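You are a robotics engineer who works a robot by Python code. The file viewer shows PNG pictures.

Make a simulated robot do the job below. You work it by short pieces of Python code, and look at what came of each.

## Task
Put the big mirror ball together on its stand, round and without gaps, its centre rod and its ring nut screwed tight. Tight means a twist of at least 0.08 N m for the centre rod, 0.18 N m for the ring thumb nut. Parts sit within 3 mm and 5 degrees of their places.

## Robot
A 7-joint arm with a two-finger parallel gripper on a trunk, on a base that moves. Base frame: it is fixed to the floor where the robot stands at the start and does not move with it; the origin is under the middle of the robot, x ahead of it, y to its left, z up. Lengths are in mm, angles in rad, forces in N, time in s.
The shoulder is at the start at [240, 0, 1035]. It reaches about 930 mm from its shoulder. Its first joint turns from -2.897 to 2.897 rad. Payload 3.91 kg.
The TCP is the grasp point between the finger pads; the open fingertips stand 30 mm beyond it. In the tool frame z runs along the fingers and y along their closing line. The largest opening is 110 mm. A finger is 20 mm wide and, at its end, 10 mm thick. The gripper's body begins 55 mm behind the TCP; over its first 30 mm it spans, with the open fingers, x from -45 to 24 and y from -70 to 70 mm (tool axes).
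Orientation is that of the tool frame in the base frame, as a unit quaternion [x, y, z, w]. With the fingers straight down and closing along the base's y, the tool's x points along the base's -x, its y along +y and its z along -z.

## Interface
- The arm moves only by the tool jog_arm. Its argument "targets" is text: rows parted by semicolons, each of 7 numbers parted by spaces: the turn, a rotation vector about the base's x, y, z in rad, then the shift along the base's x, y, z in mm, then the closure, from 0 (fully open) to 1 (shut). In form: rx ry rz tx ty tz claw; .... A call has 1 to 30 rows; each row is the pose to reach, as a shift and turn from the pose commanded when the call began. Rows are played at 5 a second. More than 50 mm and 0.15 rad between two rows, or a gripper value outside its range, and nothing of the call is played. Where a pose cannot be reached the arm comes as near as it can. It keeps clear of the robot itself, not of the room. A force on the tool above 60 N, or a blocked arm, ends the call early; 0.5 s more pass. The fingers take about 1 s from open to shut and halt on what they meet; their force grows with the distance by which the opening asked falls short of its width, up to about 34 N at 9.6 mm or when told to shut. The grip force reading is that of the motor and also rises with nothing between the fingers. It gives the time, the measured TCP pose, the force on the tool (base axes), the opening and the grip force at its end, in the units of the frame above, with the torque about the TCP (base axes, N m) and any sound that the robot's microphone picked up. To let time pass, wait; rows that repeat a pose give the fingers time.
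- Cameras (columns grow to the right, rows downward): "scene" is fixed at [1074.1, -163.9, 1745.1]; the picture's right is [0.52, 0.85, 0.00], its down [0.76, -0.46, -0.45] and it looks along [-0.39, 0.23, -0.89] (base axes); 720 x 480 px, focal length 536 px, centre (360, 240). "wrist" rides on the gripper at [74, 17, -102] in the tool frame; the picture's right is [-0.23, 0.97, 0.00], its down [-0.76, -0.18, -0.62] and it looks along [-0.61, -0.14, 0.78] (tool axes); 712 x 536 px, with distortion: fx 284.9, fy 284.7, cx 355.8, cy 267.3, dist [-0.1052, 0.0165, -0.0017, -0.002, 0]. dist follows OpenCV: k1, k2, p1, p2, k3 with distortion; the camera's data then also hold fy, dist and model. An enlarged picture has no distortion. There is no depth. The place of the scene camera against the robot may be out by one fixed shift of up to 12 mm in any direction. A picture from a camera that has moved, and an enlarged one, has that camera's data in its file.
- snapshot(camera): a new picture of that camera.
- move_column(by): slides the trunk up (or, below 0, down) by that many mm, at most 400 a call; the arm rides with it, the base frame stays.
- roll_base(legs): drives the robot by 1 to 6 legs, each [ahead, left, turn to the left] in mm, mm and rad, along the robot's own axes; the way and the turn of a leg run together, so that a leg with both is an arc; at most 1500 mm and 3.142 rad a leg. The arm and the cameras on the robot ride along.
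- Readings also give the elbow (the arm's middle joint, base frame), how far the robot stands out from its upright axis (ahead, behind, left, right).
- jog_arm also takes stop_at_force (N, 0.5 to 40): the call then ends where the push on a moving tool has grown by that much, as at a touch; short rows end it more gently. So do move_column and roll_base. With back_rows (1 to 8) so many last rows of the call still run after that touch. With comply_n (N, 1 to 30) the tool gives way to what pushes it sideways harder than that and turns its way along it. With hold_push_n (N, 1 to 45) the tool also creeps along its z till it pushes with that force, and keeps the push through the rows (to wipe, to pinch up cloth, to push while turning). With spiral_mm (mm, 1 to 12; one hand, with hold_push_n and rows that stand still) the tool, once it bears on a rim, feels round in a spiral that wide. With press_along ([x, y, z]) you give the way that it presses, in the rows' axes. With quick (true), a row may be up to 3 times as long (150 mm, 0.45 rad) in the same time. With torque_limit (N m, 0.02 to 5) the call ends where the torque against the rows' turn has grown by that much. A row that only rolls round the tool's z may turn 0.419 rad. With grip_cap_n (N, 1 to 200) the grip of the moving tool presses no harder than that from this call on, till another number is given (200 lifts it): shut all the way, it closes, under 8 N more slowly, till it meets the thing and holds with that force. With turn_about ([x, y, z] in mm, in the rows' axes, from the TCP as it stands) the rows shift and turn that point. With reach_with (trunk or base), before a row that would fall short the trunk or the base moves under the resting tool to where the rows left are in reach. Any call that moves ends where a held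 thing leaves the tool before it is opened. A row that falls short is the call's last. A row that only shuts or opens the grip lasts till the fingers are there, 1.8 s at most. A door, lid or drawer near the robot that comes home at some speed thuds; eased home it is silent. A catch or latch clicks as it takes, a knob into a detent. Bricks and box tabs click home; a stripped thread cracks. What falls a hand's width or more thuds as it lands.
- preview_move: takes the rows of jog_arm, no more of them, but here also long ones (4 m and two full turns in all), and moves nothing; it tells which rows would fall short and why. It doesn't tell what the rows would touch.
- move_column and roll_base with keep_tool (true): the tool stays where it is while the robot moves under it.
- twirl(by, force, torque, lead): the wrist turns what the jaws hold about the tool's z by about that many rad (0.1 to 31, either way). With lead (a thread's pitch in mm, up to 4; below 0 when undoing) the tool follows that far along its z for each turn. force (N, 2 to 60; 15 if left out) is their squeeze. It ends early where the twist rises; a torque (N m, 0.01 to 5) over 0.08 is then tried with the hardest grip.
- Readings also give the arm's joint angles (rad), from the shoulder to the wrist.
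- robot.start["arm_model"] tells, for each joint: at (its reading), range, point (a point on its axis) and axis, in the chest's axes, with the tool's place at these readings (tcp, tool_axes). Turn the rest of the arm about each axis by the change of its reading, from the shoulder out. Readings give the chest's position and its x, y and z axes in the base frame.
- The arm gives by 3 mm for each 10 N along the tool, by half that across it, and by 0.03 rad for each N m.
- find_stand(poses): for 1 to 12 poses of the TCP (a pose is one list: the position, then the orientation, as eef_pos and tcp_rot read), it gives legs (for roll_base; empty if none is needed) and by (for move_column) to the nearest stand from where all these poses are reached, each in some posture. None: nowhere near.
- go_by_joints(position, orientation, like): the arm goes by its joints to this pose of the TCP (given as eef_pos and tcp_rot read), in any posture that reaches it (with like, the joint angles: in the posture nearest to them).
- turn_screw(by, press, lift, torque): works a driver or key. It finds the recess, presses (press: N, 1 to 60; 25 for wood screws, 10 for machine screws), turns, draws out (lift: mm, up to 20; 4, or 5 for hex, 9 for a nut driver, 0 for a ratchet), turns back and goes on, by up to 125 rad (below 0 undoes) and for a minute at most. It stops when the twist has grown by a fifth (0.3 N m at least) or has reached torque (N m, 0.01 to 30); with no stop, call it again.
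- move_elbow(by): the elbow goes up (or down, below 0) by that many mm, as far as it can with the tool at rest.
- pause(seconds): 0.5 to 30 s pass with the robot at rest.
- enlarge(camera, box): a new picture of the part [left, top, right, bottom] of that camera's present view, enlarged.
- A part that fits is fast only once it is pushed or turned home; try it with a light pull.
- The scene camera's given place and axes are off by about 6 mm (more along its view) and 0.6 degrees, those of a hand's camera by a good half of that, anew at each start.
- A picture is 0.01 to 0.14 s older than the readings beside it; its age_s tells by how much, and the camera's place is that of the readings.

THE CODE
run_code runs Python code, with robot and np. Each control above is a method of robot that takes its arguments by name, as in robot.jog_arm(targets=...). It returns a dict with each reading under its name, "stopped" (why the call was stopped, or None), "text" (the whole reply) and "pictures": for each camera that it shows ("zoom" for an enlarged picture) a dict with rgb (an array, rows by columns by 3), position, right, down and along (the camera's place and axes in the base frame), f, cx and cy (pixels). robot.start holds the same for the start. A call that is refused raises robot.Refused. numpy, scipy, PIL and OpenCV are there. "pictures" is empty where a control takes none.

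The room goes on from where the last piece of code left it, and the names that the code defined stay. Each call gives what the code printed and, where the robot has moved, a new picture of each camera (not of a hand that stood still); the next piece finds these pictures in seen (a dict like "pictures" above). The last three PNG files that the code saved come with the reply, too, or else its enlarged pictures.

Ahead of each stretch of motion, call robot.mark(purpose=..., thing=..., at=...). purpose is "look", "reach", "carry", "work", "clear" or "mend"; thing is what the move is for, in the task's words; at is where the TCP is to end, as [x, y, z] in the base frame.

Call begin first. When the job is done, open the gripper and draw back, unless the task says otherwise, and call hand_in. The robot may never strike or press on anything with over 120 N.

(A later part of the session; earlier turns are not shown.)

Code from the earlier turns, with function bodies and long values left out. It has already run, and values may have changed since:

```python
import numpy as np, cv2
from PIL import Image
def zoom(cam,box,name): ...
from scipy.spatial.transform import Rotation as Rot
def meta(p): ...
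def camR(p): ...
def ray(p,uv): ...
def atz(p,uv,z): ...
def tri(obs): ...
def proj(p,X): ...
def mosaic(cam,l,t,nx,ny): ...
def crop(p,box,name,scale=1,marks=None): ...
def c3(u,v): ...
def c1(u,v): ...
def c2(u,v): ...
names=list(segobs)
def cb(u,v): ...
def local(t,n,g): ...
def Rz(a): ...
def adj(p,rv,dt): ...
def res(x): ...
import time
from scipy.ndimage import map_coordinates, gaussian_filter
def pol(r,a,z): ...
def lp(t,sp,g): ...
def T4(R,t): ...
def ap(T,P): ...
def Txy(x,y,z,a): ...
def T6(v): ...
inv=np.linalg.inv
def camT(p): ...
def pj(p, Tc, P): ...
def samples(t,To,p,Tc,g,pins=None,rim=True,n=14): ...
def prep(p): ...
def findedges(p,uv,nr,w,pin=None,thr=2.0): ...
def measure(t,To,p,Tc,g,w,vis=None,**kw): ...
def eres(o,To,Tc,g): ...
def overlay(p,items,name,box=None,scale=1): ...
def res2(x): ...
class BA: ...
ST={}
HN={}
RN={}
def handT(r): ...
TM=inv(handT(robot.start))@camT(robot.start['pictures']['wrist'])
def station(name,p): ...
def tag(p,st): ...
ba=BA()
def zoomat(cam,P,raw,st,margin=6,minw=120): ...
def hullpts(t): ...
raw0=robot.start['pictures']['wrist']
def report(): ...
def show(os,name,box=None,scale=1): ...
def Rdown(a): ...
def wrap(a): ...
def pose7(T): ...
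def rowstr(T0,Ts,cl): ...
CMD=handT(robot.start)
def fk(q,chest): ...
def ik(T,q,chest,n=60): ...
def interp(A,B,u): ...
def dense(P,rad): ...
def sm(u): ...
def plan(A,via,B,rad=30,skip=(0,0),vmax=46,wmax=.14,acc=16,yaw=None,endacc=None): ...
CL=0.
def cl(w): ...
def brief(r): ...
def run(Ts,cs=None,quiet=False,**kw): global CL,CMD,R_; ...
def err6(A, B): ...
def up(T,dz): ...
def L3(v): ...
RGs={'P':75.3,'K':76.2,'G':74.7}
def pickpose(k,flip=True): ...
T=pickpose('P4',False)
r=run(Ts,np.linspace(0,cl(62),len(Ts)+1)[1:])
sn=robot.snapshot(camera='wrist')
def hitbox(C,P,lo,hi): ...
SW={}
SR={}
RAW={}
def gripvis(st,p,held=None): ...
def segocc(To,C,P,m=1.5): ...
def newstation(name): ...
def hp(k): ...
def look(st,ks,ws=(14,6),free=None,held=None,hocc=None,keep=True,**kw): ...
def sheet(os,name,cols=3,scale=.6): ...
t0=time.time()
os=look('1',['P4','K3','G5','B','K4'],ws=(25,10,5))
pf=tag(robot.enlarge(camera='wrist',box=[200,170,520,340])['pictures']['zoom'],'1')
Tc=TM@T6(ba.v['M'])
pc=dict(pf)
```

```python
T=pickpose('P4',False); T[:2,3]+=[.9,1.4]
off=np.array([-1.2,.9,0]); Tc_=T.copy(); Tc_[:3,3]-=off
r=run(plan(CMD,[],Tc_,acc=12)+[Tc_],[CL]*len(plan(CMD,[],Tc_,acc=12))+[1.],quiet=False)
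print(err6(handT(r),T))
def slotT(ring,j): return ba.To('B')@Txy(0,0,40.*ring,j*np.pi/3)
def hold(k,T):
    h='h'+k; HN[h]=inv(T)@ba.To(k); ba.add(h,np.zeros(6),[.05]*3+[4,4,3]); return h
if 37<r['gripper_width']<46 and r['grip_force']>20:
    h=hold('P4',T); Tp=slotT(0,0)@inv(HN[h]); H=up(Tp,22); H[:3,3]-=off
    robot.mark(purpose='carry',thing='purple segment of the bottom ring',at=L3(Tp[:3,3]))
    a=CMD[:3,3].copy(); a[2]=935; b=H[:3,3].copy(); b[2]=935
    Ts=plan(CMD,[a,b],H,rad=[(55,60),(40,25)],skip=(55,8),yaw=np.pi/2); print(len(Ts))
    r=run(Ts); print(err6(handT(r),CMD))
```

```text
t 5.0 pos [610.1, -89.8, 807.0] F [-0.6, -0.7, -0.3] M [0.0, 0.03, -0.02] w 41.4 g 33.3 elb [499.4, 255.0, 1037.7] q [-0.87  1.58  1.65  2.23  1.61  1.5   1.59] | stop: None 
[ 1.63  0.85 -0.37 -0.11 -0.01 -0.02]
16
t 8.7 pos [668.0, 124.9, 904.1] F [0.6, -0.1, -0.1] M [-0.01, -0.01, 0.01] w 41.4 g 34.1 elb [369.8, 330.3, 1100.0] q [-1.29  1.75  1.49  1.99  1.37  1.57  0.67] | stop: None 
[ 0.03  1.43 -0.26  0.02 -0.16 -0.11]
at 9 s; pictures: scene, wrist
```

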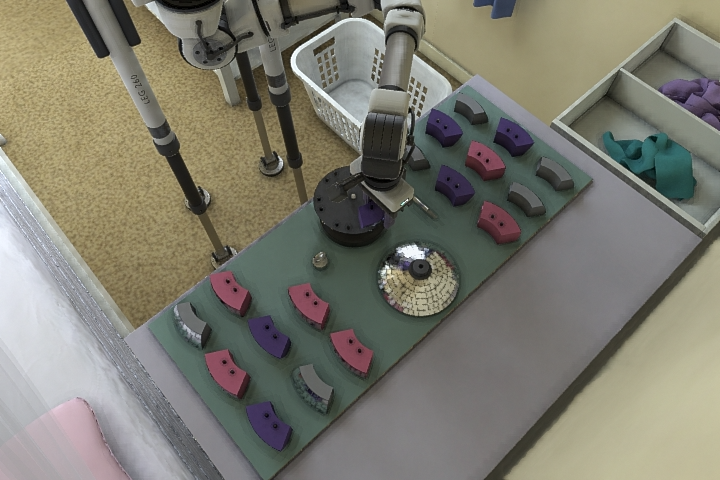

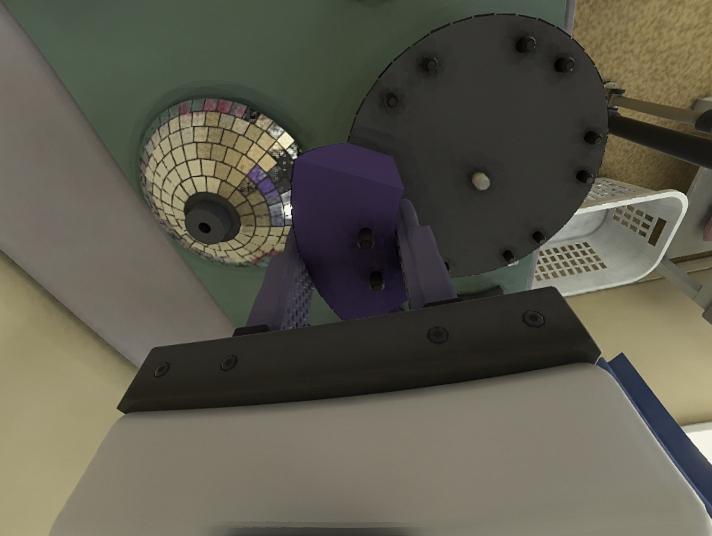

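```python
def station(name,p):
    ST[name]=camT(p)@inv(TM); ba.add('st'+name,np.zeros(6),[.0012]*3+[.5]*3)
for s_ in ('0','1'): ba.prior['st'+s_]=(np.zeros(6),np.array([.0012]*3+[.5]*3))
newstation('2')
os=look('2',['B','hP4'],ws=(25,12,5),held='hP4'); report(); sheet(os,'o1',2,1)
for s_ in ST: print(s_,np.degrees(ba.v['st'+s_][:3]),ba.v['st'+s_][3:],'| read',err6(SR[s_][0],ba.Th(s_)),'| cmd',err6(SR[s_][1],ba.Th(s_)))
print('held',np.degrees(ba.v['hP4'][:3]),ba.v['hP4'][3:])
def rel(h,st,ring,j):
    D=inv(slotT(ring,j))@ba.To(h,None,st); return np.r_[ap(D,[68,0,0])-[68,0,0],np.degrees(Rot.from_matrix(D[:3,:3]).as_rotvec())]
print('rel',rel('hP4','2',0,0))
```

```text
[('B', 148, 0.34), ('hP4', 62, 0.16)]
{'ri': 55.863, 'hi': 0.518, 'ho': 0.518, 'h': 39.954, 'roPb': 78.398, 'roPt': 97.494, 'roKb': 96.201, 'roKt': 96.97, 'roGb': 95.998, 'roGt': 78.859, 'rp': 67.896, 'ap': 0.175, 'hp': 7.559, 'pr': 3.177, 'pt': 2.395, 'pc': 2.654, 'rB': 79.286, 'rs': 3.17, 'hs': 11.775}
M [-0.18 -0.13  0.11] [ 1.3  -1.67 -1.92] sd [0.06 0.14 0.18] [0.61 1.53 1.83]
S [ 0.47 -0.58 -0.4 ] [ 9.12  5.17 -6.01] sd [0.05 0.12 0.2 ] [2.63 1.55 2.97]
ZM [768.57] [2.33] B [594.39 110.28 843.53] 11.511560959039759 [0.56 0.61 2.29 0.  ]
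0 [ 0.02 -0.04  0.01] [0.11 0.01 0.25] | read [ 0.11 -0.01  0.25  0.02  0.04  0.01] | cmd [ 0.11 -0.01  0.25  0.02  0.04  0.01]
1 [ 0.    0.03 -0.01] [-0.12  0.    0.14] | read [ 0.12  0.72 -0.5   0.04  0.    0.08] | cmd [ 1.29 -0.58 -0.18  0.04  0.    0.14]
2 [-0.02 -0.    0.  ] [ 0.05  0.06 -0.39] | read [-1.16  0.43 -0.94  0.06 -0.06  0.04] | cmd [-1.18 -1.   -0.68  0.05  0.11  0.15]
held [ 0.01 -0.05 -0.07] [-1.91 -0.12 -0.31]
rel [ 0.13 -2.4  22.26 -0.06 -0.15 -0.27]
at 9 s; pictures: o1.png
```

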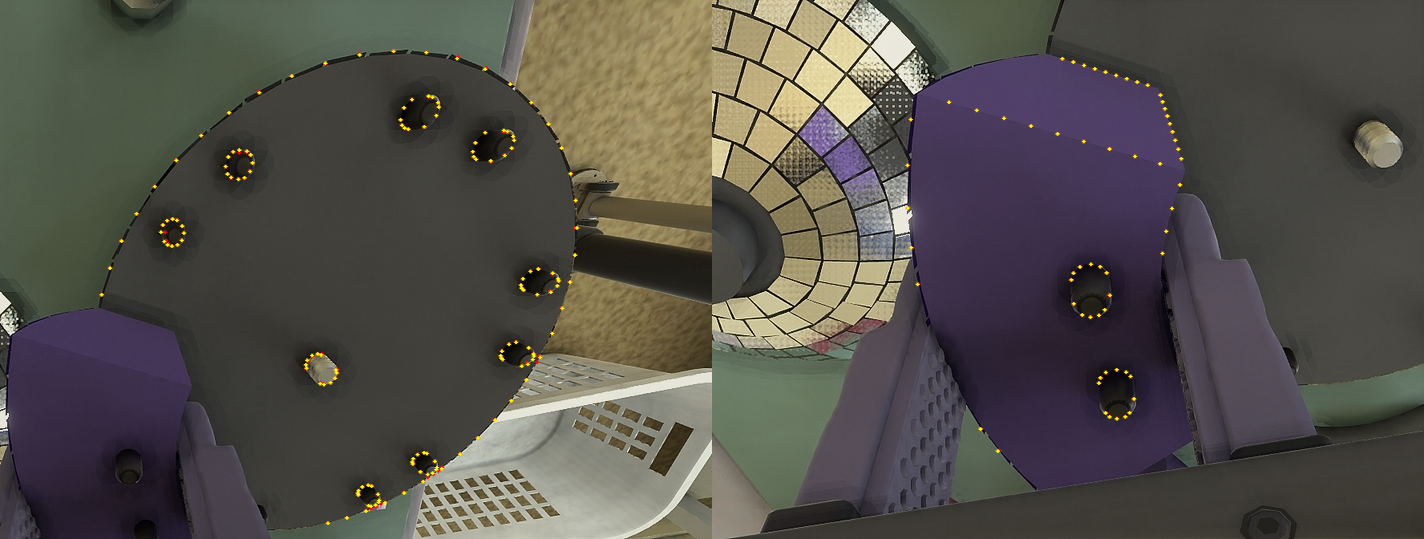

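```python
def seatcmd(h,st,ring,j): return slotT(ring,j)@inv(ba.To(h,None,st))@SR[st][1]
Tg=seatcmd('hP4','2',0,0)
Ts=[up(interp(CMD,up(Tg,22),.6),-4)]+[up(Tg,z) for z in (13,9,6,3,0.5,-1.5)]
r=run(Ts,stop_at_force=8); print(r['text']); print(err6(handT(r),Tg))
```

```text
t 10.4 pos [667.2, 124.5, 890.6] F [-0.5, 0.1, 0.9] M [-0.04, 0.02, -0.02] w 41.4 g 34.3 elb [370.1, 334.1, 1095.6] q [-1.3   1.74  1.52  2.    1.4   1.55  0.66] | stop: stopped in row 6: the force on the tool changed by as much as was asked; the commanded pose now lies on the row's line, as far along as the tool got 
time: 10.4
eef_pos: [667.2, 124.5, 890.6]
tcp_rot: [0.776, -0.631, 0.0, 0.0]
wrist_force: [-0.5, 0.1, 0.9]
moment: [-0.04, 0.02, -0.02]
gripper_width: 41.4
grip_force: 34.3
joint angles: [-1.297, 1.735, 1.515, 1.997, 1.398, 1.552, 0.661]
elbow: [370.1, 334.1, 1095.6]
joints allow a turn about the tool's z of: [2.269, -3.665]
trunk travel left (down, up): [-549.0, 133.0]
robot x, y, heading: [-2.7, -0.8, -0.003]
stands out: [727.0, 340.0, 404.0, 340.0]
chest position: [140.0, 1.2, 1033.3]
chest axes: [[1.0, 0.0, 0.0001], [0.0, 1.0, 0.0], [-0.0001, 0.0, 1.0]]
stopped in row 6: the force on the tool changed by as much as was asked; the commanded pose now lies on the row's line, as far along as the tool got
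[-0.26 -1.3   8.51 -0.03 -0.16  0.03]
at 10 s; pictures: scene, wrist
```

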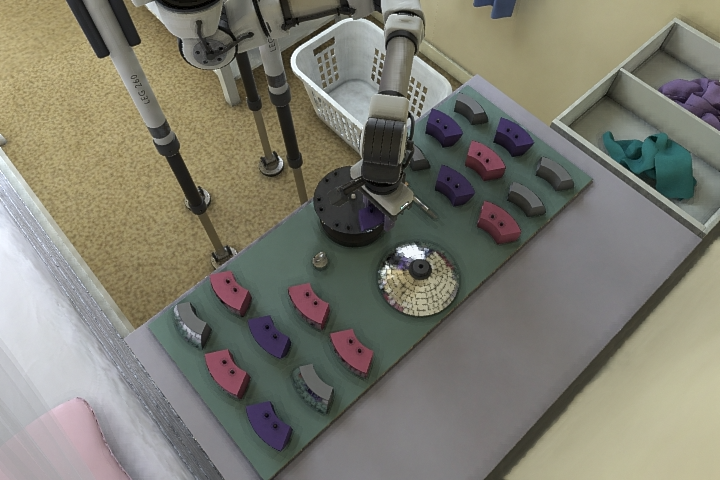

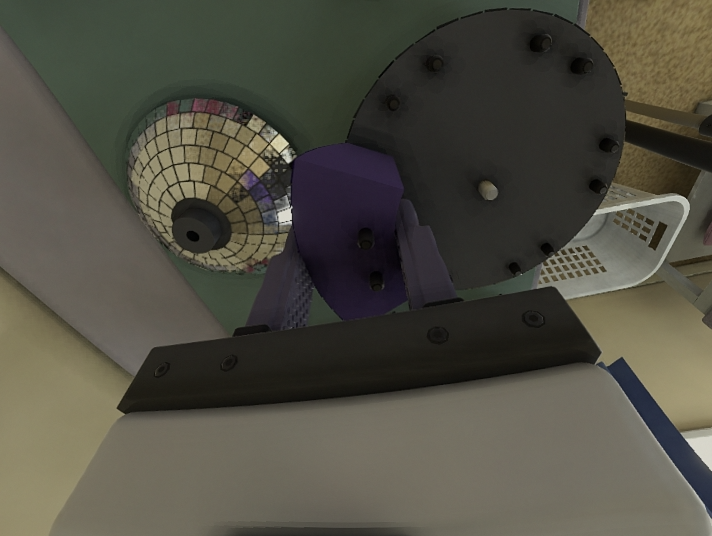

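```python
newstation('3'); ba.add('hP4b',ba.v['hP4'],[.05]*3+[4,4,3],mean=np.zeros(6)); HN['hP4b']=HN['hP4']
os=look('3',['B','hP4b'],ws=(14,5),held='hP4b',free=['st3','hP4b'])
for s_ in ['2','3']: print(s_,np.degrees(ba.v['st'+s_][:3]),ba.v['st'+s_][3:],'| read',err6(SR[s_][0],ba.Th(s_)),'| cmd',err6(SR[s_][1],ba.Th(s_)))
print('held',np.degrees(ba.v['hP4b'][:3]),ba.v['hP4b'][3:]); print('rel',rel('hP4b','3',0,0))
z=zoom('scene',[320,180,410,250],'z1'); z=zoom('wrist',[280,110,450,240],'z2')
```

```text
[('B', 144, 0.41), ('hP4b', 62, 0.08)]
2 [-0.02 -0.    0.  ] [ 0.05  0.06 -0.39] | read [-1.16  0.43 -0.94  0.06 -0.06  0.04] | cmd [-1.18 -1.   -0.68  0.05  0.11  0.15]
3 [ 0.04  0.03 -0.03] [0.41 0.14 0.86] | read [-0.72 -0.95 -0.12 -0.12  0.05  0.02] | cmd [-0.72 -0.95 -0.12 -0.12  0.05  0.02]
held [-0.01 -0.12 -0.08] [-1.89 -0.1  -0.39]
rel [-0.86 -1.13  7.94  0.1  -0.2   0.16]
at 10 s; pictures: z1.png, z2.png
```

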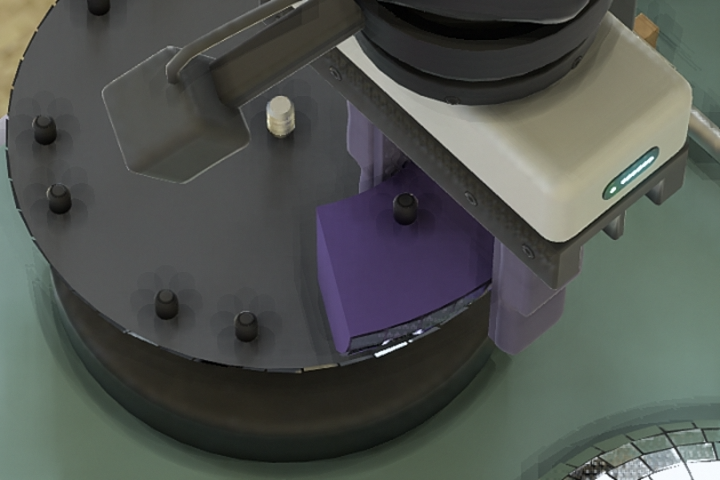

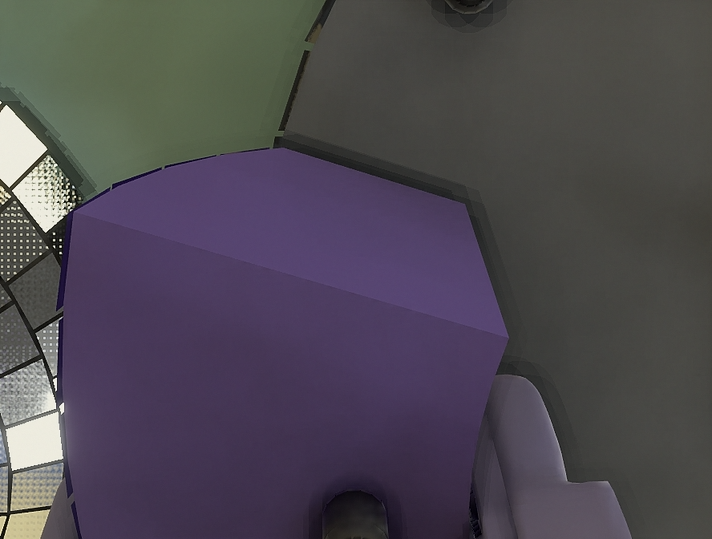

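```python
CMD=up(Tg,8.3); SR['3']=(SR['3'][0],CMD.copy())
Tg=seatcmd('hP4b','3',0,0)
robot.mark(purpose='mend',thing='purple segment standing on its pins',at=L3(Tg[:3,3]))
r=run([up(Tg,9.3),up(Tg,9.3)])
newstation('4')
os=look('4',['B','hP4b'],ws=(14,5),held='hP4b',free=['st4'],keep=False)
for s_ in ['4']: print(s_,np.degrees(ba.v['st'+s_][:3]),ba.v['st'+s_][3:],'| read',err6(SR[s_][0],ba.Th(s_)),'| cmd',err6(SR[s_][1],ba.Th(s_)))
print('rel',rel('hP4b','4',0,0))
```

```text
t 11.1 pos [667.1, 126.4, 890.2] F [0.2, -0.8, -0.1] M [0.01, -0.03, 0.01] w 41.4 g 33.7 elb [371.0, 333.4, 1095.4] q [-1.3   1.74  1.52  2.    1.4   1.55  0.67] | stop: None 
[('B', 145, 0.37), ('hP4b', 63, 0.16)]
4 [ 0.02 -0.01 -0.01] [ 0.13 -1.01  0.3 ] | read [-0.93 -0.91 -0.53 -0.11  0.14 -0.04] | cmd [ 0.18 -0.15  0.99 -0.06  0.49 -0.22]
rel [-0.34  0.54  7.94 -0.09 -0.27  0.21]
at 11 s; pictures: scene, wrist, 091_zoom.png, 092_zoom.png
```

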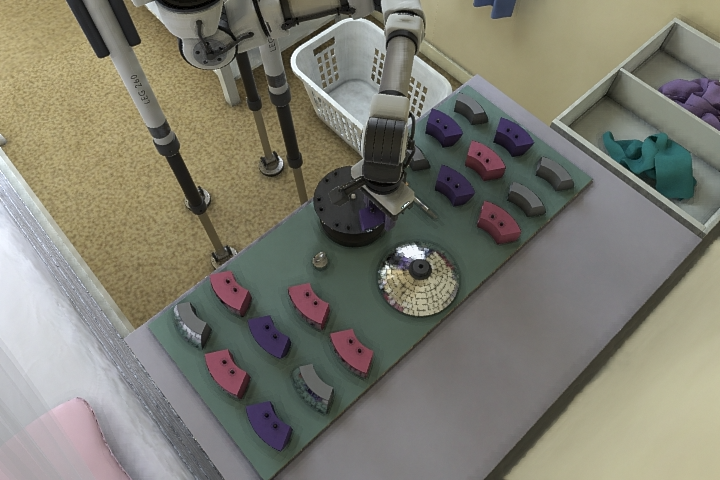

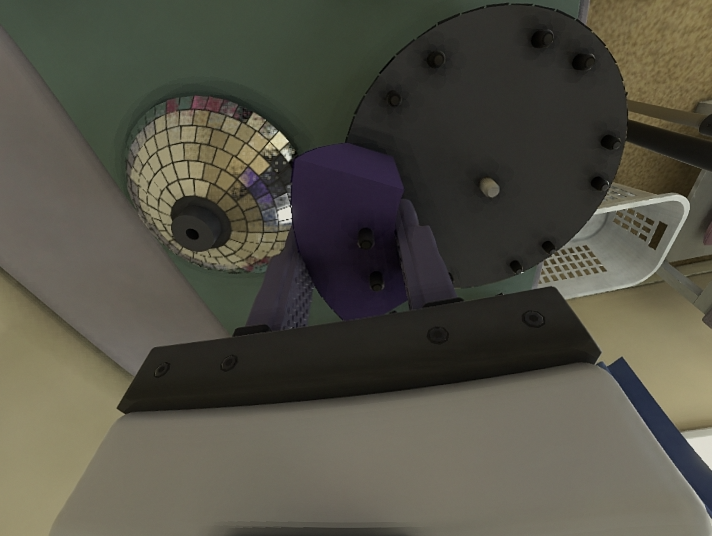

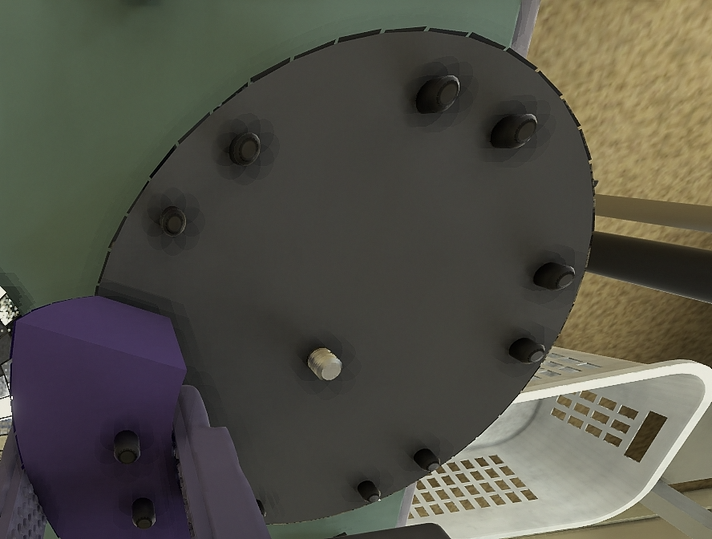

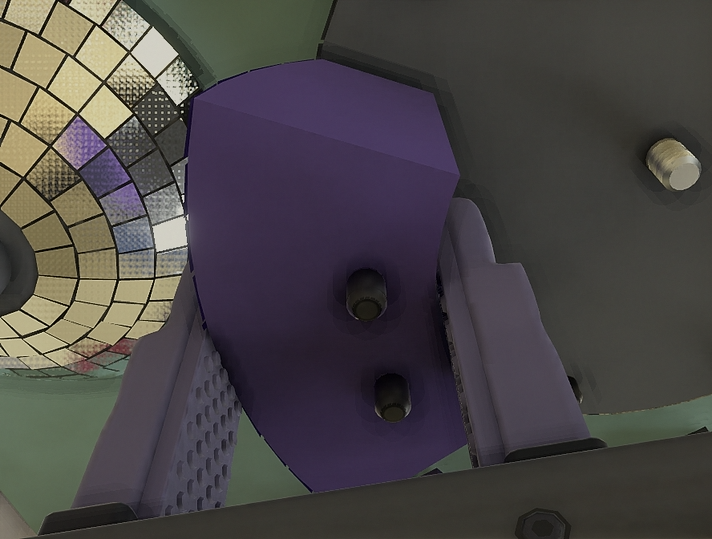

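```python
Tg[:3,3]+=slotT(0,0)[:3,:3]@[.2,-.3,0]
robot.mark(purpose='carry',thing='purple segment of the bottom ring',at=L3(Tg[:3,3]))
r=run([up(Tg,z) for z in (7,5,3,1,-.5)],stop_at_force=10); print(err6(handT(r),Tg))
newstation('5')
os=look('5',['B','hP4b'],ws=(14,5),held='hP4b',free=['st5'],keep=False)
print('rel',rel('hP4b','5',0,0)); sheet(os,'o1',2,.6)
```

```text
t 12.5 pos [668.7, 126.3, 888.9] F [0.0, 0.9, 0.9] M [-0.01, -0.01, 0.01] w 41.4 g 33.7 elb [370.6, 331.9, 1097.0] q [-1.3   1.74  1.52  1.99  1.4   1.55  0.67] | stop: stopped in row 5: the force on the tool changed by as much as was asked; the commanded pose now lies on the row's line, as far along as the tool got 
[ 0.24 -0.6   6.48 -0.06 -0.35  0.19]
[('B', 148, 0.32), ('hP4b', 62, 0.14)]
rel [ 0.73 -0.55  7.85 -0.09 -0.22  0.2 ]
at 13 s; pictures: scene, wrist, o1.png
```

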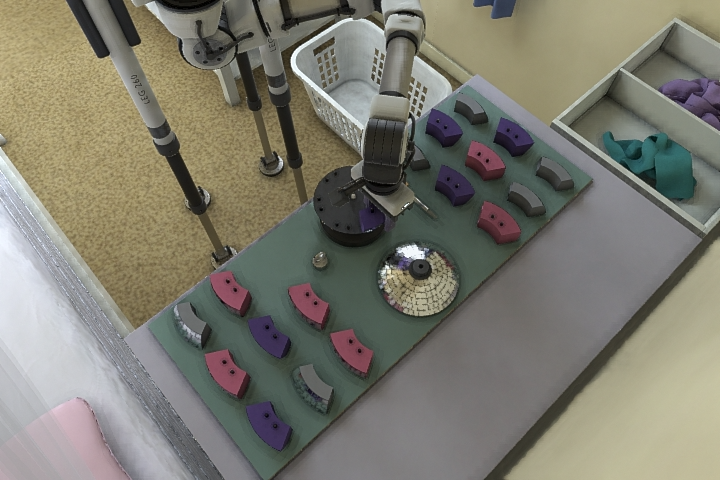

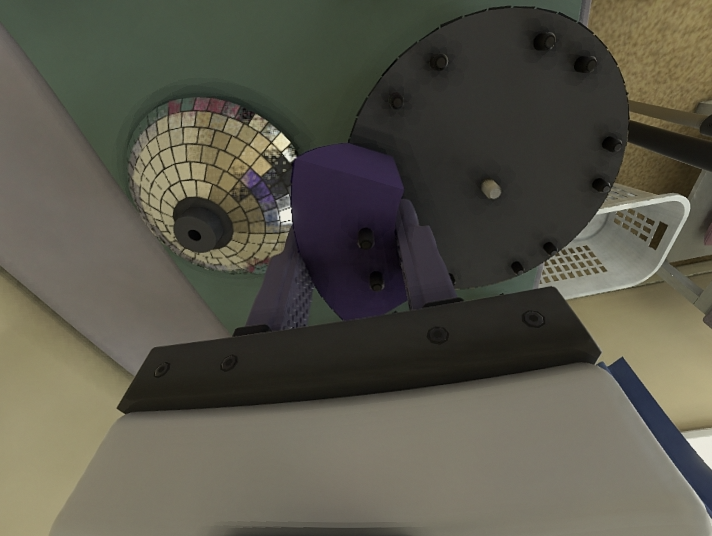

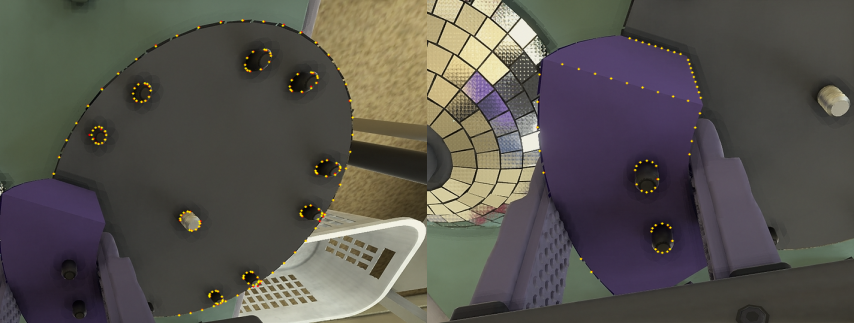

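```python
CMD=up(Tg,7.6); SR['5']=(SR['5'][0],CMD.copy())
def slotT(ring,j): return ba.To('B')@Txy(0,0,40.*ring,j*np.pi/3+(np.pi/6 if ring%2==0 else 0))
Tg=slotT(0,-1)@inv(HN['hP4b']@T6(ba.v['hP4b']))
robot.mark(purpose='mend',thing='purple segment of the bottom ring',at=L3(Tg[:3,3]))
B_=ba.To('B')
Ts=[up(CMD,5)]+[up(B_@Txy(0,0,0,np.radians(a))@inv(B_)@Tg,z) for a,z in ((27,15),(21,16),(14,16),(7,15),(2,13.5),(0,12))]
r=run(Ts)
newstation('6')
os=look('6',['B','hP4b'],ws=(20,10,5),held='hP4b')
print('rel',rel('hP4b','6',0,-1)); sheet(os,'o1',2,.6); report()
```

```text
t 14.3 pos [666.4, 87.1, 892.7] F [-0.4, -0.3, -0.5] M [0.01, -0.03, 0.01] w 41.4 g 33.6 elb [395.6, 322.1, 1089.9] q [-1.23  1.72  1.49  2.03  1.4   1.58  1.08] | stop: None 
[('B', 141, 0.39), ('hP4b', 60, 0.05)]
rel [ 0.96 -0.47 10.19  0.14  0.05 -0.18]
{'ri': 55.843, 'hi': 0.518, 'ho': 0.518, 'h': 39.938, 'roPb': 78.398, 'roPt': 97.444, 'roKb': 96.201, 'roKt': 96.931, 'roGb': 95.998, 'roGt': 78.828, 'rp': 67.871, 'ap': 0.175, 'hp': 7.554, 'pr': 3.169, 'pt': 2.389, 'pc': 2.677, 'rB': 79.28, 'rs': 3.137, 'hs': 11.816}
M [-0.17 -0.07  0.03] [ 1.4  -1.41 -1.9 ] sd [0.06 0.13 0.16] [0.51 1.25 1.48]
S [ 0.47 -0.61 -0.48] [ 9.92  4.65 -5.63] sd [0.05 0.11 0.18] [2.46 1.36 2.66]
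ZM [768.97] [1.86] B [594.06 110.48 843.9 ] 11.591675862793652 [0.47 0.53 1.83 0.  ]
at 14 s; pictures: scene, wrist, o1.png
```

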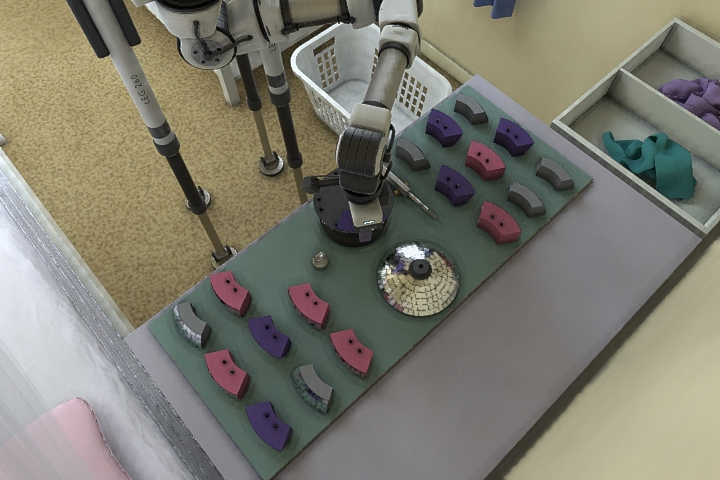

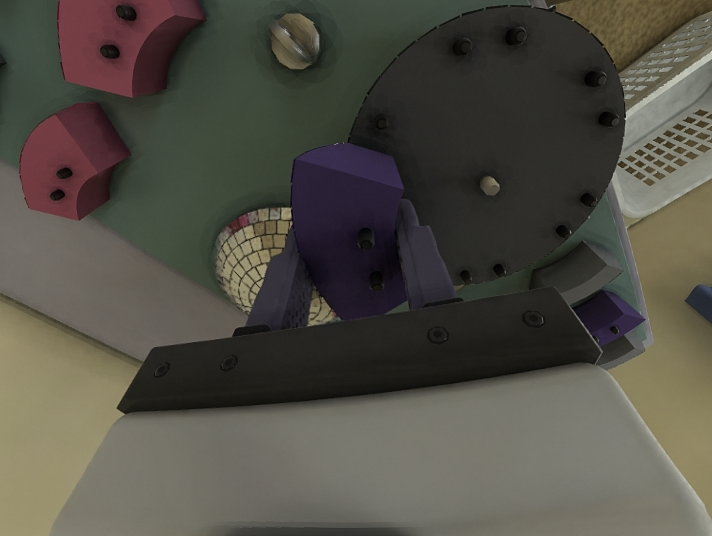

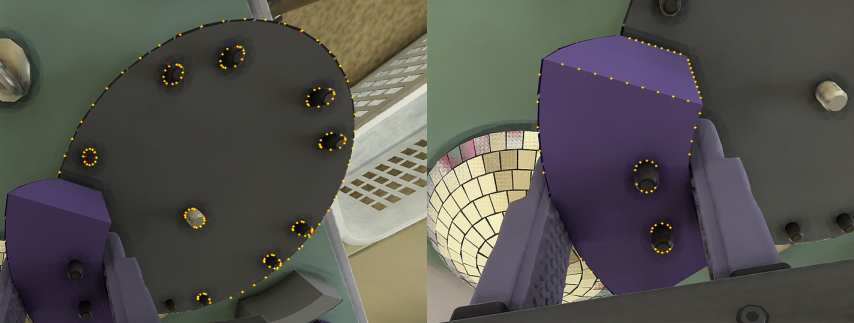

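```python
Tg=interp(up(CMD,-10.19),seatcmd('hP4b','6',0,-1),.7)
robot.mark(purpose='carry',thing='purple segment of the bottom ring',at=L3(Tg[:3,3]))
r=run([up(Tg,z) for z in (8.5,6,3,0.5,-1.5)],stop_at_force=10); print(err6(handT(r),Tg)); print(r['text'][-300:])
newstation('7')
os=look('7',['B','hP4b'],ws=(14,5),held='hP4b',free=['st7'],keep=False)
print('rel',rel('hP4b','7',0,-1)); sheet(os,'o1',2,.6)
```

```text
t 15.7 pos [666.2, 88.1, 881.4] F [-1.1, 0.7, 1.1] M [-0.09, 0.05, 0.0] w 41.4 g 34.0 elb [391.2, 324.7, 1084.3] q [-1.23  1.7   1.51  2.03  1.43  1.57  1.08] | stop: None 
[-0.25  0.04 -3.17  0.31 -0.07 -0.11]
84.3]
joints allow a turn about the tool's z of: [1.92, -4.189]
trunk travel left (down, up): [-549.0, 133.0]
robot x, y, heading: [-2.7, -0.8, -0.003]
stands out: [727.0, 340.0, 395.0, 340.0]
chest position: [140.0, 1.2, 1033.4]
chest axes: [[1.0, 0.0, 0.0001], [0.0, 1.0, 0.0], [-0.0001, 0.0, 1.0]]
[('B', 135, 0.45), ('hP4b', 62, 0.21)]
rel [ 0.13  0.57  0.23  0.16 -0.05 -0.06]
at 16 s; pictures: scene, wrist, o1.png
```

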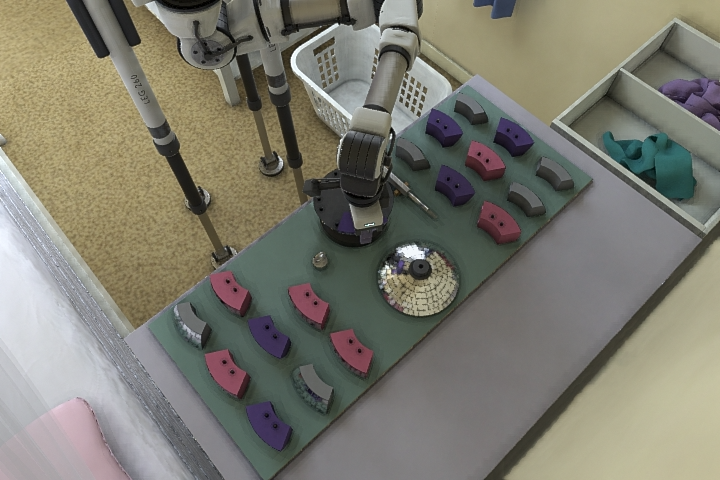

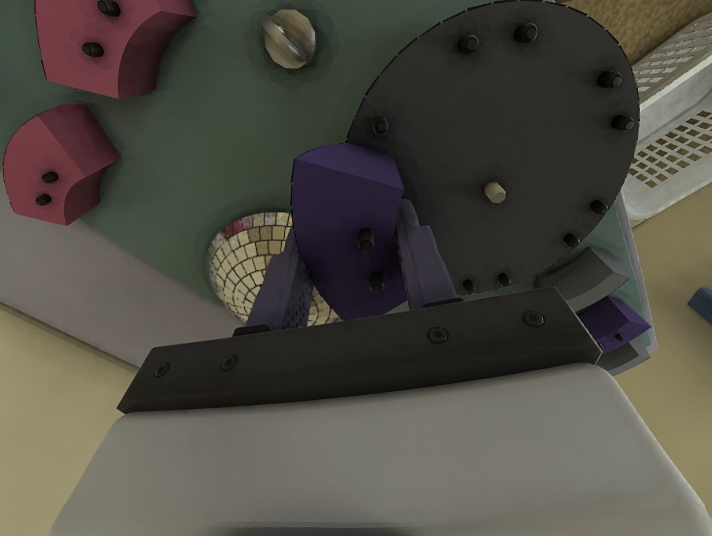

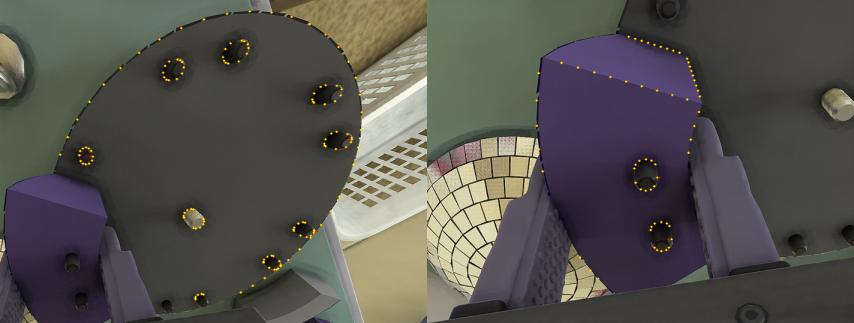

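```python
tms=np.array([(inv(SR[s_][0])@camT(RAW[s_] if s_ in RAW else raw0))[:3,3] for s_ in SR]); print(tms,tms.mean(0),tms.std(0))
RAW['0']=raw0
TMold=TM.copy(); TM=T4(Rot.from_matrix([(inv(SR[s_][0])@camT(RAW[s_]))[:3,:3] for s_ in SR]).mean().as_matrix(),(tms.mean(0)+[74,17,-102])/2)
SH=Txy(68,0,0,0); SHi=inv(SH)
def _Tc(s,p,v=None):
    v=v or s.v
    return p['T0']@T6(v['S']) if p['st']=='scene' else ST[p['st']]@T6(v['st'+p['st']])@TM@T6(v['M'])
def _To(s,k,v=None,st=None):
    v=v or s.v
    if k=='B': return Txy(*v['B'])
    if k[0]=='h': return s.Th(st,v)@HN[k]@SH@T6(v[k])@SHi
    if k[0]=='r': return Txy(*v['B'])@RN[k]@SH@T6(v[k])@SHi
    return Txy(v[k][0],v[k][1],v['ZM'][0],v[k][2])
BA.Tc=_Tc; BA.To=_To
def stpose(name): return interp(camT(RAW[name])@inv(TM),SR[name][0],.5)
for s_ in SR:
    ST[s_]=stpose(s_); ba.add('st'+s_,np.zeros(6),[.001]*3+[.4]*3)
def newstation(name):
    RAW[name]=robot.snapshot(camera='wrist')['pictures']['wrist']; SW[name]=R_['gripper_width']; SR[name]=(handT(R_),CMD.copy())
    ST[name]=stpose(name); ba.add('st'+name,np.zeros(6),[.001]*3+[.4]*3)
ba.solve(it=5); report()
for s_ in ['0','1','2','3','6']: print(s_,np.degrees(ba.v['st'+s_][:3]),ba.v['st'+s_][3:],'| actual-cmd',err6(ba.Th(s_),SR[s_][1]))
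print('held',np.degrees(ba.v['hP4b'][:3]),ba.v['hP4b'][3:]); print(inv(ba.Th('6'))@ba.To('hP4b',None,'6')@Txy(RGs['P'],0,40,0))
Tc=TM@T6(ba.v['M']); pc=dict(pf); pc['position']=Tc[:3,3]; pc['right'],pc['down'],pc['along']=Tc[:3,:3].T
for uv in [(203,203),(231,263),(462,146)]: print(atz(pc,uv,30))
for k in names: print(k,pickpose(k)[:3,3],ba.sd[k][:2])
```

```text
[[  73.2    18.   -100.7 ]
 [  73.59   17.49 -101.3 ]
 [  73.7    16.86 -101.33]
 [  72.23   17.09 -101.5 ]
 [  72.51   18.14 -101.39]
 [  71.48   16.7  -102.29]
 [  73.35   17.23 -100.96]
 [  73.23   17.57 -103.75]] [  72.91   17.39 -101.65] [0.72 0.48 0.9 ]
{'ri': 55.947, 'hi': 0.518, 'ho': 0.518, 'h': 40.013, 'roPb': 78.398, 'roPt': 97.624, 'roKb': 96.201, 'roKt': 97.112, 'roGb': 95.998, 'roGt': 78.975, 'rp': 67.997, 'ap': 0.175, 'hp': 7.576, 'pr': 3.175, 'pt': 2.391, 'pc': 2.688, 'rB': 79.425, 'rs': 3.147, 'hs': 11.838}
M [-0.16 -0.06  0.02] [ 1.11 -1.86 -1.28] sd [0.05 0.12 0.14] [0.43 1.22 1.46]
S [ 0.47 -0.62 -0.5 ] [10.15  5.31 -6.99] sd [0.05 0.1  0.16] [2.26 1.32 2.37]
ZM [768.02] [1.84] B [594.22 110.42 843.09] 11.610313957595274 [0.39 0.45 1.82 0.  ]
0 [ 0.   -0.04  0.  ] [0.01 0.08 0.09] | actual-cmd [ 0.1   0.53 -0.67  0.01 -0.03  0.02]
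1 [0.01 0.03 0.02] [0.07 0.03 0.02] | actual-cmd [-1.34  1.42 -0.6  -0.02  0.02 -0.1 ]
2 [-0.03  0.01  0.01] [ 0.23  0.17 -0.5 ] | actual-cmd [ 0.04  1.01 -0.07 -0.04 -0.11 -0.11]
3 [ 0.02  0.01 -0.  ] [-0.26  0.12  0.51] | actual-cmd [-0.51 -0.37 -0.39  0.02 -0.18  0.03]
6 [-0.   -0.   -0.02] [-0.04 -0.36 -0.13] | actual-cmd [-0.32 -0.43 -2.44  0.18 -0.01 -0.13]
held [-0.01 -0.16 -0.03] [-0.96 -0.11  0.06]
[[ 0.   -1.   -0.    1.26]
 [-1.   -0.    0.   -0.12]
 [-0.    0.   -1.   -1.08]
 [ 0.    0.    0.    1.  ]]
[  9.65 -32.74  30.  ]
[ -9.23 -32.22  30.  ]
[10.14 31.48 30.  ]
G1 [489.35 486.11 803.02] [1.24 0.78]
P1 [508.39 393.59 807.02] [0.96 0.62]
P2 [608.72 511.26 807.02] [1.32 0.91]
K1 [627.74 418.97 807.02] [1.05 0.8 ]
G2 [527.72 299.8  803.02] [0.66 0.49]
P3 [647.11 324.95 807.02] [0.78 0.73]
G3 [728.5  535.23 803.02] [1.45 1.16]
G4 [747.62 442.03 803.02] [1.21 1.09]
K2 [766.41 350.39 807.02] [0.94 1.06]
P4 [607.95 -90.27 807.02] [0.42 0.46]
K3 [ 627.29 -184.16  807.02] [0.62 0.56]
K4 [727.61 -66.57 807.02] [0.56 0.77]
G5 [ 646.15 -275.71  803.02] [0.88 0.69]
P5 [ 746.59 -158.79  807.02] [0.68 0.86]
K5 [ 765.86 -252.64  807.02] [0.91 0.96]
P6 [ 885.18 -227.25  807.02] [1.  1.3]
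G6 [ 865.92 -133.64  803.02] [0.85 1.21]
K6 [847.08 -42.04 807.02] [0.74 1.14]
at 16 s; pictures: none, as the robot has not moved
```

```python
PLACED={}   # (ring,j) -> key
def balltop(): return ba.v['B'][2]+(40*(max(r_ for r_,_ in PLACED)+1)+8 if PLACED else 12)
def yawof(T): return np.arctan2(T[1,1],T[0,1])
YAW=np.radians(161.6)   # unwrapped heading of tool y
def unwrap_near(a,ref): return ref+wrap(a-ref)
OFF=np.array([-.4,.4,-.8])  # actual - commanded, on average
def cmdof(T): T=T.copy(); T[:3,3]-=OFF; return T
def clearance(Ts,pts,skip0,skip1,top):
    c=ba.v['B'][:2]; worst=1e9
    for T in Ts[skip0:len(Ts)-skip1]:
        P=ap(T,pts); rr=np.linalg.norm(P[:,:2]-c,axis=1)
        worst=min(worst,np.min(np.maximum(rr-101,P[:,2]-top)))
    return worst
def release(ring,j,h,st,thing):
    k='r'+h[1:3]; RN[k]=inv(ba.To('B'))@slotT(ring,j); ba.add(k,np.zeros(6),[.001,.001,.01,.4,.4,.15]); PLACED[(ring,j%6)]=k
    robot.mark(purpose='clear',thing=thing,at=L3(CMD[:3,3]))
    return run([CMD.copy()],cl(58),quiet=True)
THING={'P':'purple segment of the bottom ring','K':'pink segment of the middle ring','G':'grey segment of the top ring'}
def reach(k,yaw=281.5,grip=1.):
    global YAW,TPICK
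    TPICK=pickpose(k,yaw>200); T=cmdof(TPICK); y1=unwrap_near(yawof(T),np.radians(yaw))
    robot.mark(purpose='reach',thing=THING[k[0]],at=L3(TPICK[:3,3]))
    a=CMD[:3,3].copy(); z1=max(balltop()+30+32,a[2]+60); a[2]=z1; b=T[:3,3].copy(); d=np.linalg.norm((b-a)[:2])
    b[2]=max(z1-max(0,d-170)*.3,905)
    Ts=plan(CMD,[a,b],T,rad=[(24,50),(50,40)],skip=(46,52),yaw=y1-YAW,endacc=10)
    cs=list(np.interp(np.arange(len(Ts)),[3,len(Ts)-6],[CL,cl(64)]))
    r=run(Ts+[T],cs+[grip]); YAW=y1
    print(' rows',len(Ts),'grip err',err6(handT(r),TPICK))
    return (not r['stopped']) and 36<r['gripper_width']<47 and r['grip_force']>15
def radial(ring,j): return slotT(ring,j)[:3,0]
def offs(T,ring,j,dr,dz): T=T.copy(); T[:3,3]+=radial(ring,j)*dr+[0,0,dz]; return T
def carry(k,ring,j,turn,dr=4.,dz=13.):
    global YAW
    h=hold(k,TPICK); ba.prior[h]=(np.zeros(6),np.array([.03]*3+[2,2,2.]))
    Tp=slotT(ring,j)@inv(HN[h]); H=offs(cmdof(Tp),ring,j,dr,dz); y1=unwrap_near(yawof(H),YAW+np.radians(turn))
    assert abs(y1-YAW-np.radians(turn))<.1,(np.degrees(y1),np.degrees(YAW))
    robot.mark(purpose='carry',thing=THING[k[0]],at=L3(Tp[:3,3]))
    has=any(r_==ring for r_,_ in PLACED)
    b=offs(H,ring,j,6 if has else 0,0)[:3,3]; b[2]=Tp[2,3]+(40+30 if has else 42)
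    a=CMD[:3,3].copy(); d=np.linalg.norm((b-a)[:2]); a[2]=max(b[2]-max(0,d-170)*.3,a[2]+95)
    Ts=plan(CMD,[a,b],H,rad=[(40,50),(45,18)],skip=(58,50 if has else 20),yaw=y1-YAW,endacc=9)
    r=run(Ts); YAW=y1; print(' rows',len(Ts)); return h
NST=[10]
def visall(st,p,k,held):
    base=gripvis(st,p); C=ba.Tc(p)[:3,3]
    occ=[ba.To(o) for o in PLACED.values() if o!=k]+([ba.To(held,None,st)] if held and held!=k else [])
    def vis(P):
        ok=base(P)
        for To in occ:
            if k[0] in 'rh' and abs(To[2,3]+40-ba.To(k,None,st)[2,3])<20 and To[2,3]<ba.To(k,None,st)[2,3]: continue   # ring below hides nothing
            ok&=~segocc(To,C,P,m=2.0)
        return ok
    return vis
def survey(held,ring,ws=(16,6),fix_held=False,name='o1',keep=True):
    st=str(NST[0]); NST[0]+=1; newstation(st)
    top=max([r_ for r_,_ in PLACED],default=0)
    ks=([held] if held else [])+(['B'] if ring<=1 else [])+[k for (r_,j),k in PLACED.items() if r_>=ring-1]
    ps={}
    for k in ks:
        P=ap(ba.To(k,None,st),hp(k)); q=dict(RAW[st]); q['st']=st
        t='B' if k=='B' else k[1]; sp,_=samples(t,ba.To(k,None,st),q,ba.Tc(q),ba.g()); X=ap(ba.To(k,None,st),lp(t,sp,ba.g()))
        uv=proj(RAW[st],X); ok=visall(st,q,k,held)(X)&(uv[:,0]>5)&(uv[:,0]<707)&(uv[:,1]>5)&(uv[:,1]<400)
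        if ok.sum()>=14:
            p=zoomat('wrist',X[ok],RAW[st],st,margin=12)
            if p is not None: ps[k]=p
    free=['st'+st]+([] if (fix_held or not held) else [held])+[k for k in PLACED.values() if k in ps]
    for i,w in enumerate(ws):
        os=[ba.see(p,k,w*min(1.3,p['f']/900),st=st,vis=visall(st,p,k,held)) for k,p in ps.items()]
        ba.solve(free=free if i else [f for f in free if f[0]!='r'],it=3,obs=ba.obs+os)
    if keep: ba.obs+=[o for o in os if o['k'][0]!='h']
    print(' st',st,[(o['k'],len(o['q']),round(float(np.median(abs(ba.r(o)))),2)) for o in os if len(o['q'])],'dst',ba.v['st'+st][3:])
    if name: sheet(os,name,3,.55)
    return st
release(0,-1,'hP4b','7',THING['P'])
if reach('P5'):
    h=carry('P5',0,-2,0); st=survey(h,0); print('held',np.degrees(ba.v[h][:3]),ba.v[h][3:],'rel',rel(h,st,0,-2))
```

```text
t 22.2 pos [748.7, -160.2, 805.1] F [1.3, -0.3, 0.5] M [0.0, -0.03, -0.03] w 41.2 g 34.5 elb [566.5, 139.4, 1096.7] q [-0.5   1.78  1.82  1.68  1.38  1.31 -1.33] | stop: None 
 rows 21 grip err [ 2.11 -1.41 -1.92  0.1   0.13  0.07]
t 25.1 pos [609.6, 31.0, 893.8] F [0.1, 0.9, -0.8] M [-0.02, 0.03, -0.05] w 41.2 g 33.9 elb [388.5, 316.2, 1131.7] q [-1.23  1.85  1.51  2.24  1.31  1.45 -1.21] | stop: None 
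 rows 13
 st 10 [('hP5', 43, 1.51), ('B', 79, 0.31), ('rP4', 70, 0.21)] dst [0.41 0.41 0.2 ]
held [ 0.53 -0.69  0.28] [0.42 1.49 3.4 ] rel [ 5.95  1.   14.75  0.35 -0.53  0.35]
at 25 s; pictures: scene, wrist, o1.png
```

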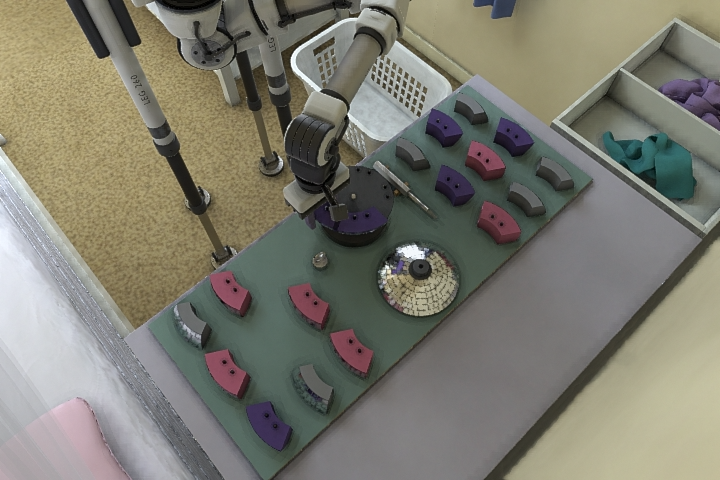

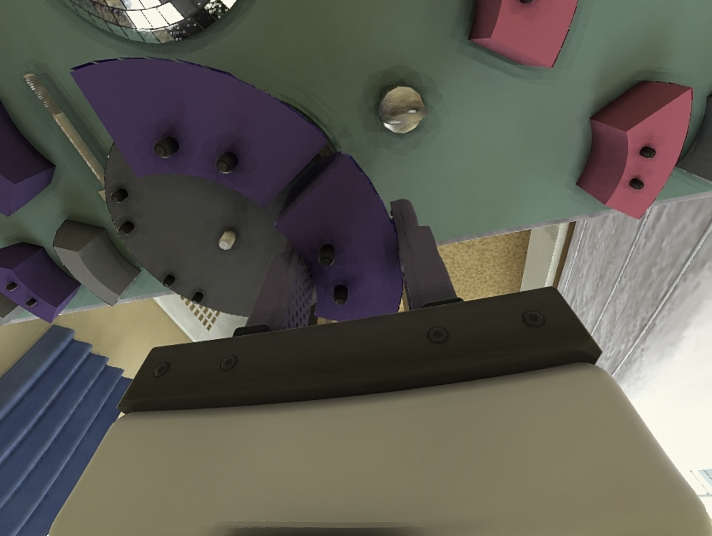

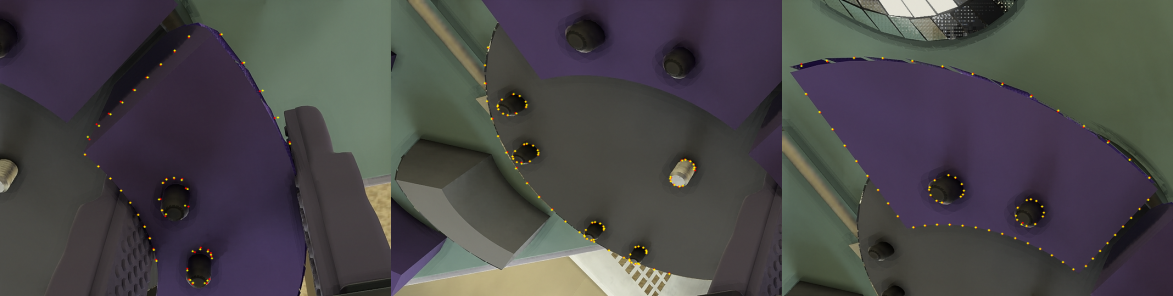

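```python
def coarse(h,p,st,vis,rng=(1.5,4.5,4.5)):
    t=h[1]; g=ba.g(); To=ba.To(h,None,st); Tc=ba.Tc(p); sp,nr=samples(t,To,p,Tc,g,n=24); P=lp(t,sp,g); ok=vis(ap(To,P)); P,nr,sp=P[ok],nr[ok],sp[ok]
    im=gaussian_filter(prep(p),(1.2,1.2,0)); gy,gx=np.gradient(im,axis=(0,1)); best=(-1,None); H,W=im.shape[:2]
    for dx in np.arange(-rng[0],rng[0]+.01,.5):
        for dy in np.arange(-rng[1],rng[1]+.01,.3):
            for dz in np.arange(-rng[2],rng[2]+.01,.5):
                uv=pj(p,Tc,ap(To,P+[dx,dy,dz])); u=np.clip(uv[:,0].astype(int),0,W-1); v=np.clip(uv[:,1].astype(int),0,H-1)
                d=gx[v,u]*nr[:,:1]+gy[v,u]*nr[:,1:]; s=np.where(sp[:,0]==4,np.maximum(d.sum(1),0)/1.7,np.linalg.norm(d,axis=1))
                s=np.sqrt(np.minimum(s,4)).sum()
                if s>best[0]: best=(s,np.array([dx,dy,dz]))
    ba.v[h][3:]+=best[1]; return best[1]
findedges.__defaults__=(None,1.0)
def survey(held,ring,ws=(12,6,4),fix_held=False,name='o1',keep=True,st=None):
    if st is None: st=str(NST[0]); NST[0]+=1; newstation(st)
    ks=([held] if held else [])+(['B'] if ring<=1 else [])+[k for (r_,j),k in PLACED.items() if r_>=ring-1]
    ps={}
    for k in ks:
        q=dict(RAW[st]); q['st']=st
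        t='B' if k=='B' else k[1]; sp,_=samples(t,ba.To(k,None,st),q,ba.Tc(q),ba.g()); X=ap(ba.To(k,None,st),lp(t,sp,ba.g()))
        uv=proj(RAW[st],X); ok=visall(st,q,k,held)(X)&(uv[:,0]>5)&(uv[:,0]<707)&(uv[:,1]>5)&(uv[:,1]<400)
        if ok.sum()>=14:
            p=zoomat('wrist',X[ok],RAW[st],st,margin=14)
            if p is not None: ps[k]=p
    if held and not fix_held: coarse(held,ps[held],st,visall(st,ps[held],held,held))
    free=['st'+st]+([] if (fix_held or not held) else [held])+[k for k in PLACED.values() if k in ps]
    for i,w in enumerate(ws):
        os=[ba.see(p,k,(5 if k==held and i==0 else w)*np.clip(p['f']/900,.7,1.3),st=st,vis=visall(st,p,k,held),n=20) for k,p in ps.items()]
        ba.solve(free=free if i else [f for f in free if f[0]!='r'],it=3,obs=ba.obs+os)
    if keep: ba.obs+=[o for o in os if o['k'][0]!='h']
    print(' st',st,[(o['k'],len(o['q']),round(float(np.median(abs(ba.r(o)))),2)) for o in os if len(o['q'])],'dst',ba.v['st'+st][3:])
    global LASTOS; LASTOS=os
    if name: sheet(os,name,3,.6)
    return st
ba.obs=[o for o in ba.obs if o['p']['st']!='10']; ba.v[h][:]=0
survey(h,0,st='10'); print('held',np.degrees(ba.v[h][:3]),ba.v[h][3:],'rel',rel(h,st,0,-2),'rP4',np.degrees(ba.v['rP4'][:3]),ba.v['rP4'][3:])
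show([LASTOS[0]],'o2');
```

```text
st 10 [('hP5', 57, 0.19), ('B', 79, 0.31), ('rP4', 89, 0.19)] dst [0.41 0.42 0.18]
held [ 0.23 -0.55 -1.14] [-0.47 -1.88  1.35] rel [ 5.06 -2.39 12.73  0.05 -0.39 -1.06] rP4 [-0.01  0.   -0.  ] [-0.22  0.61  0.02]
at 25 s; pictures: o1.png, o2.png
```

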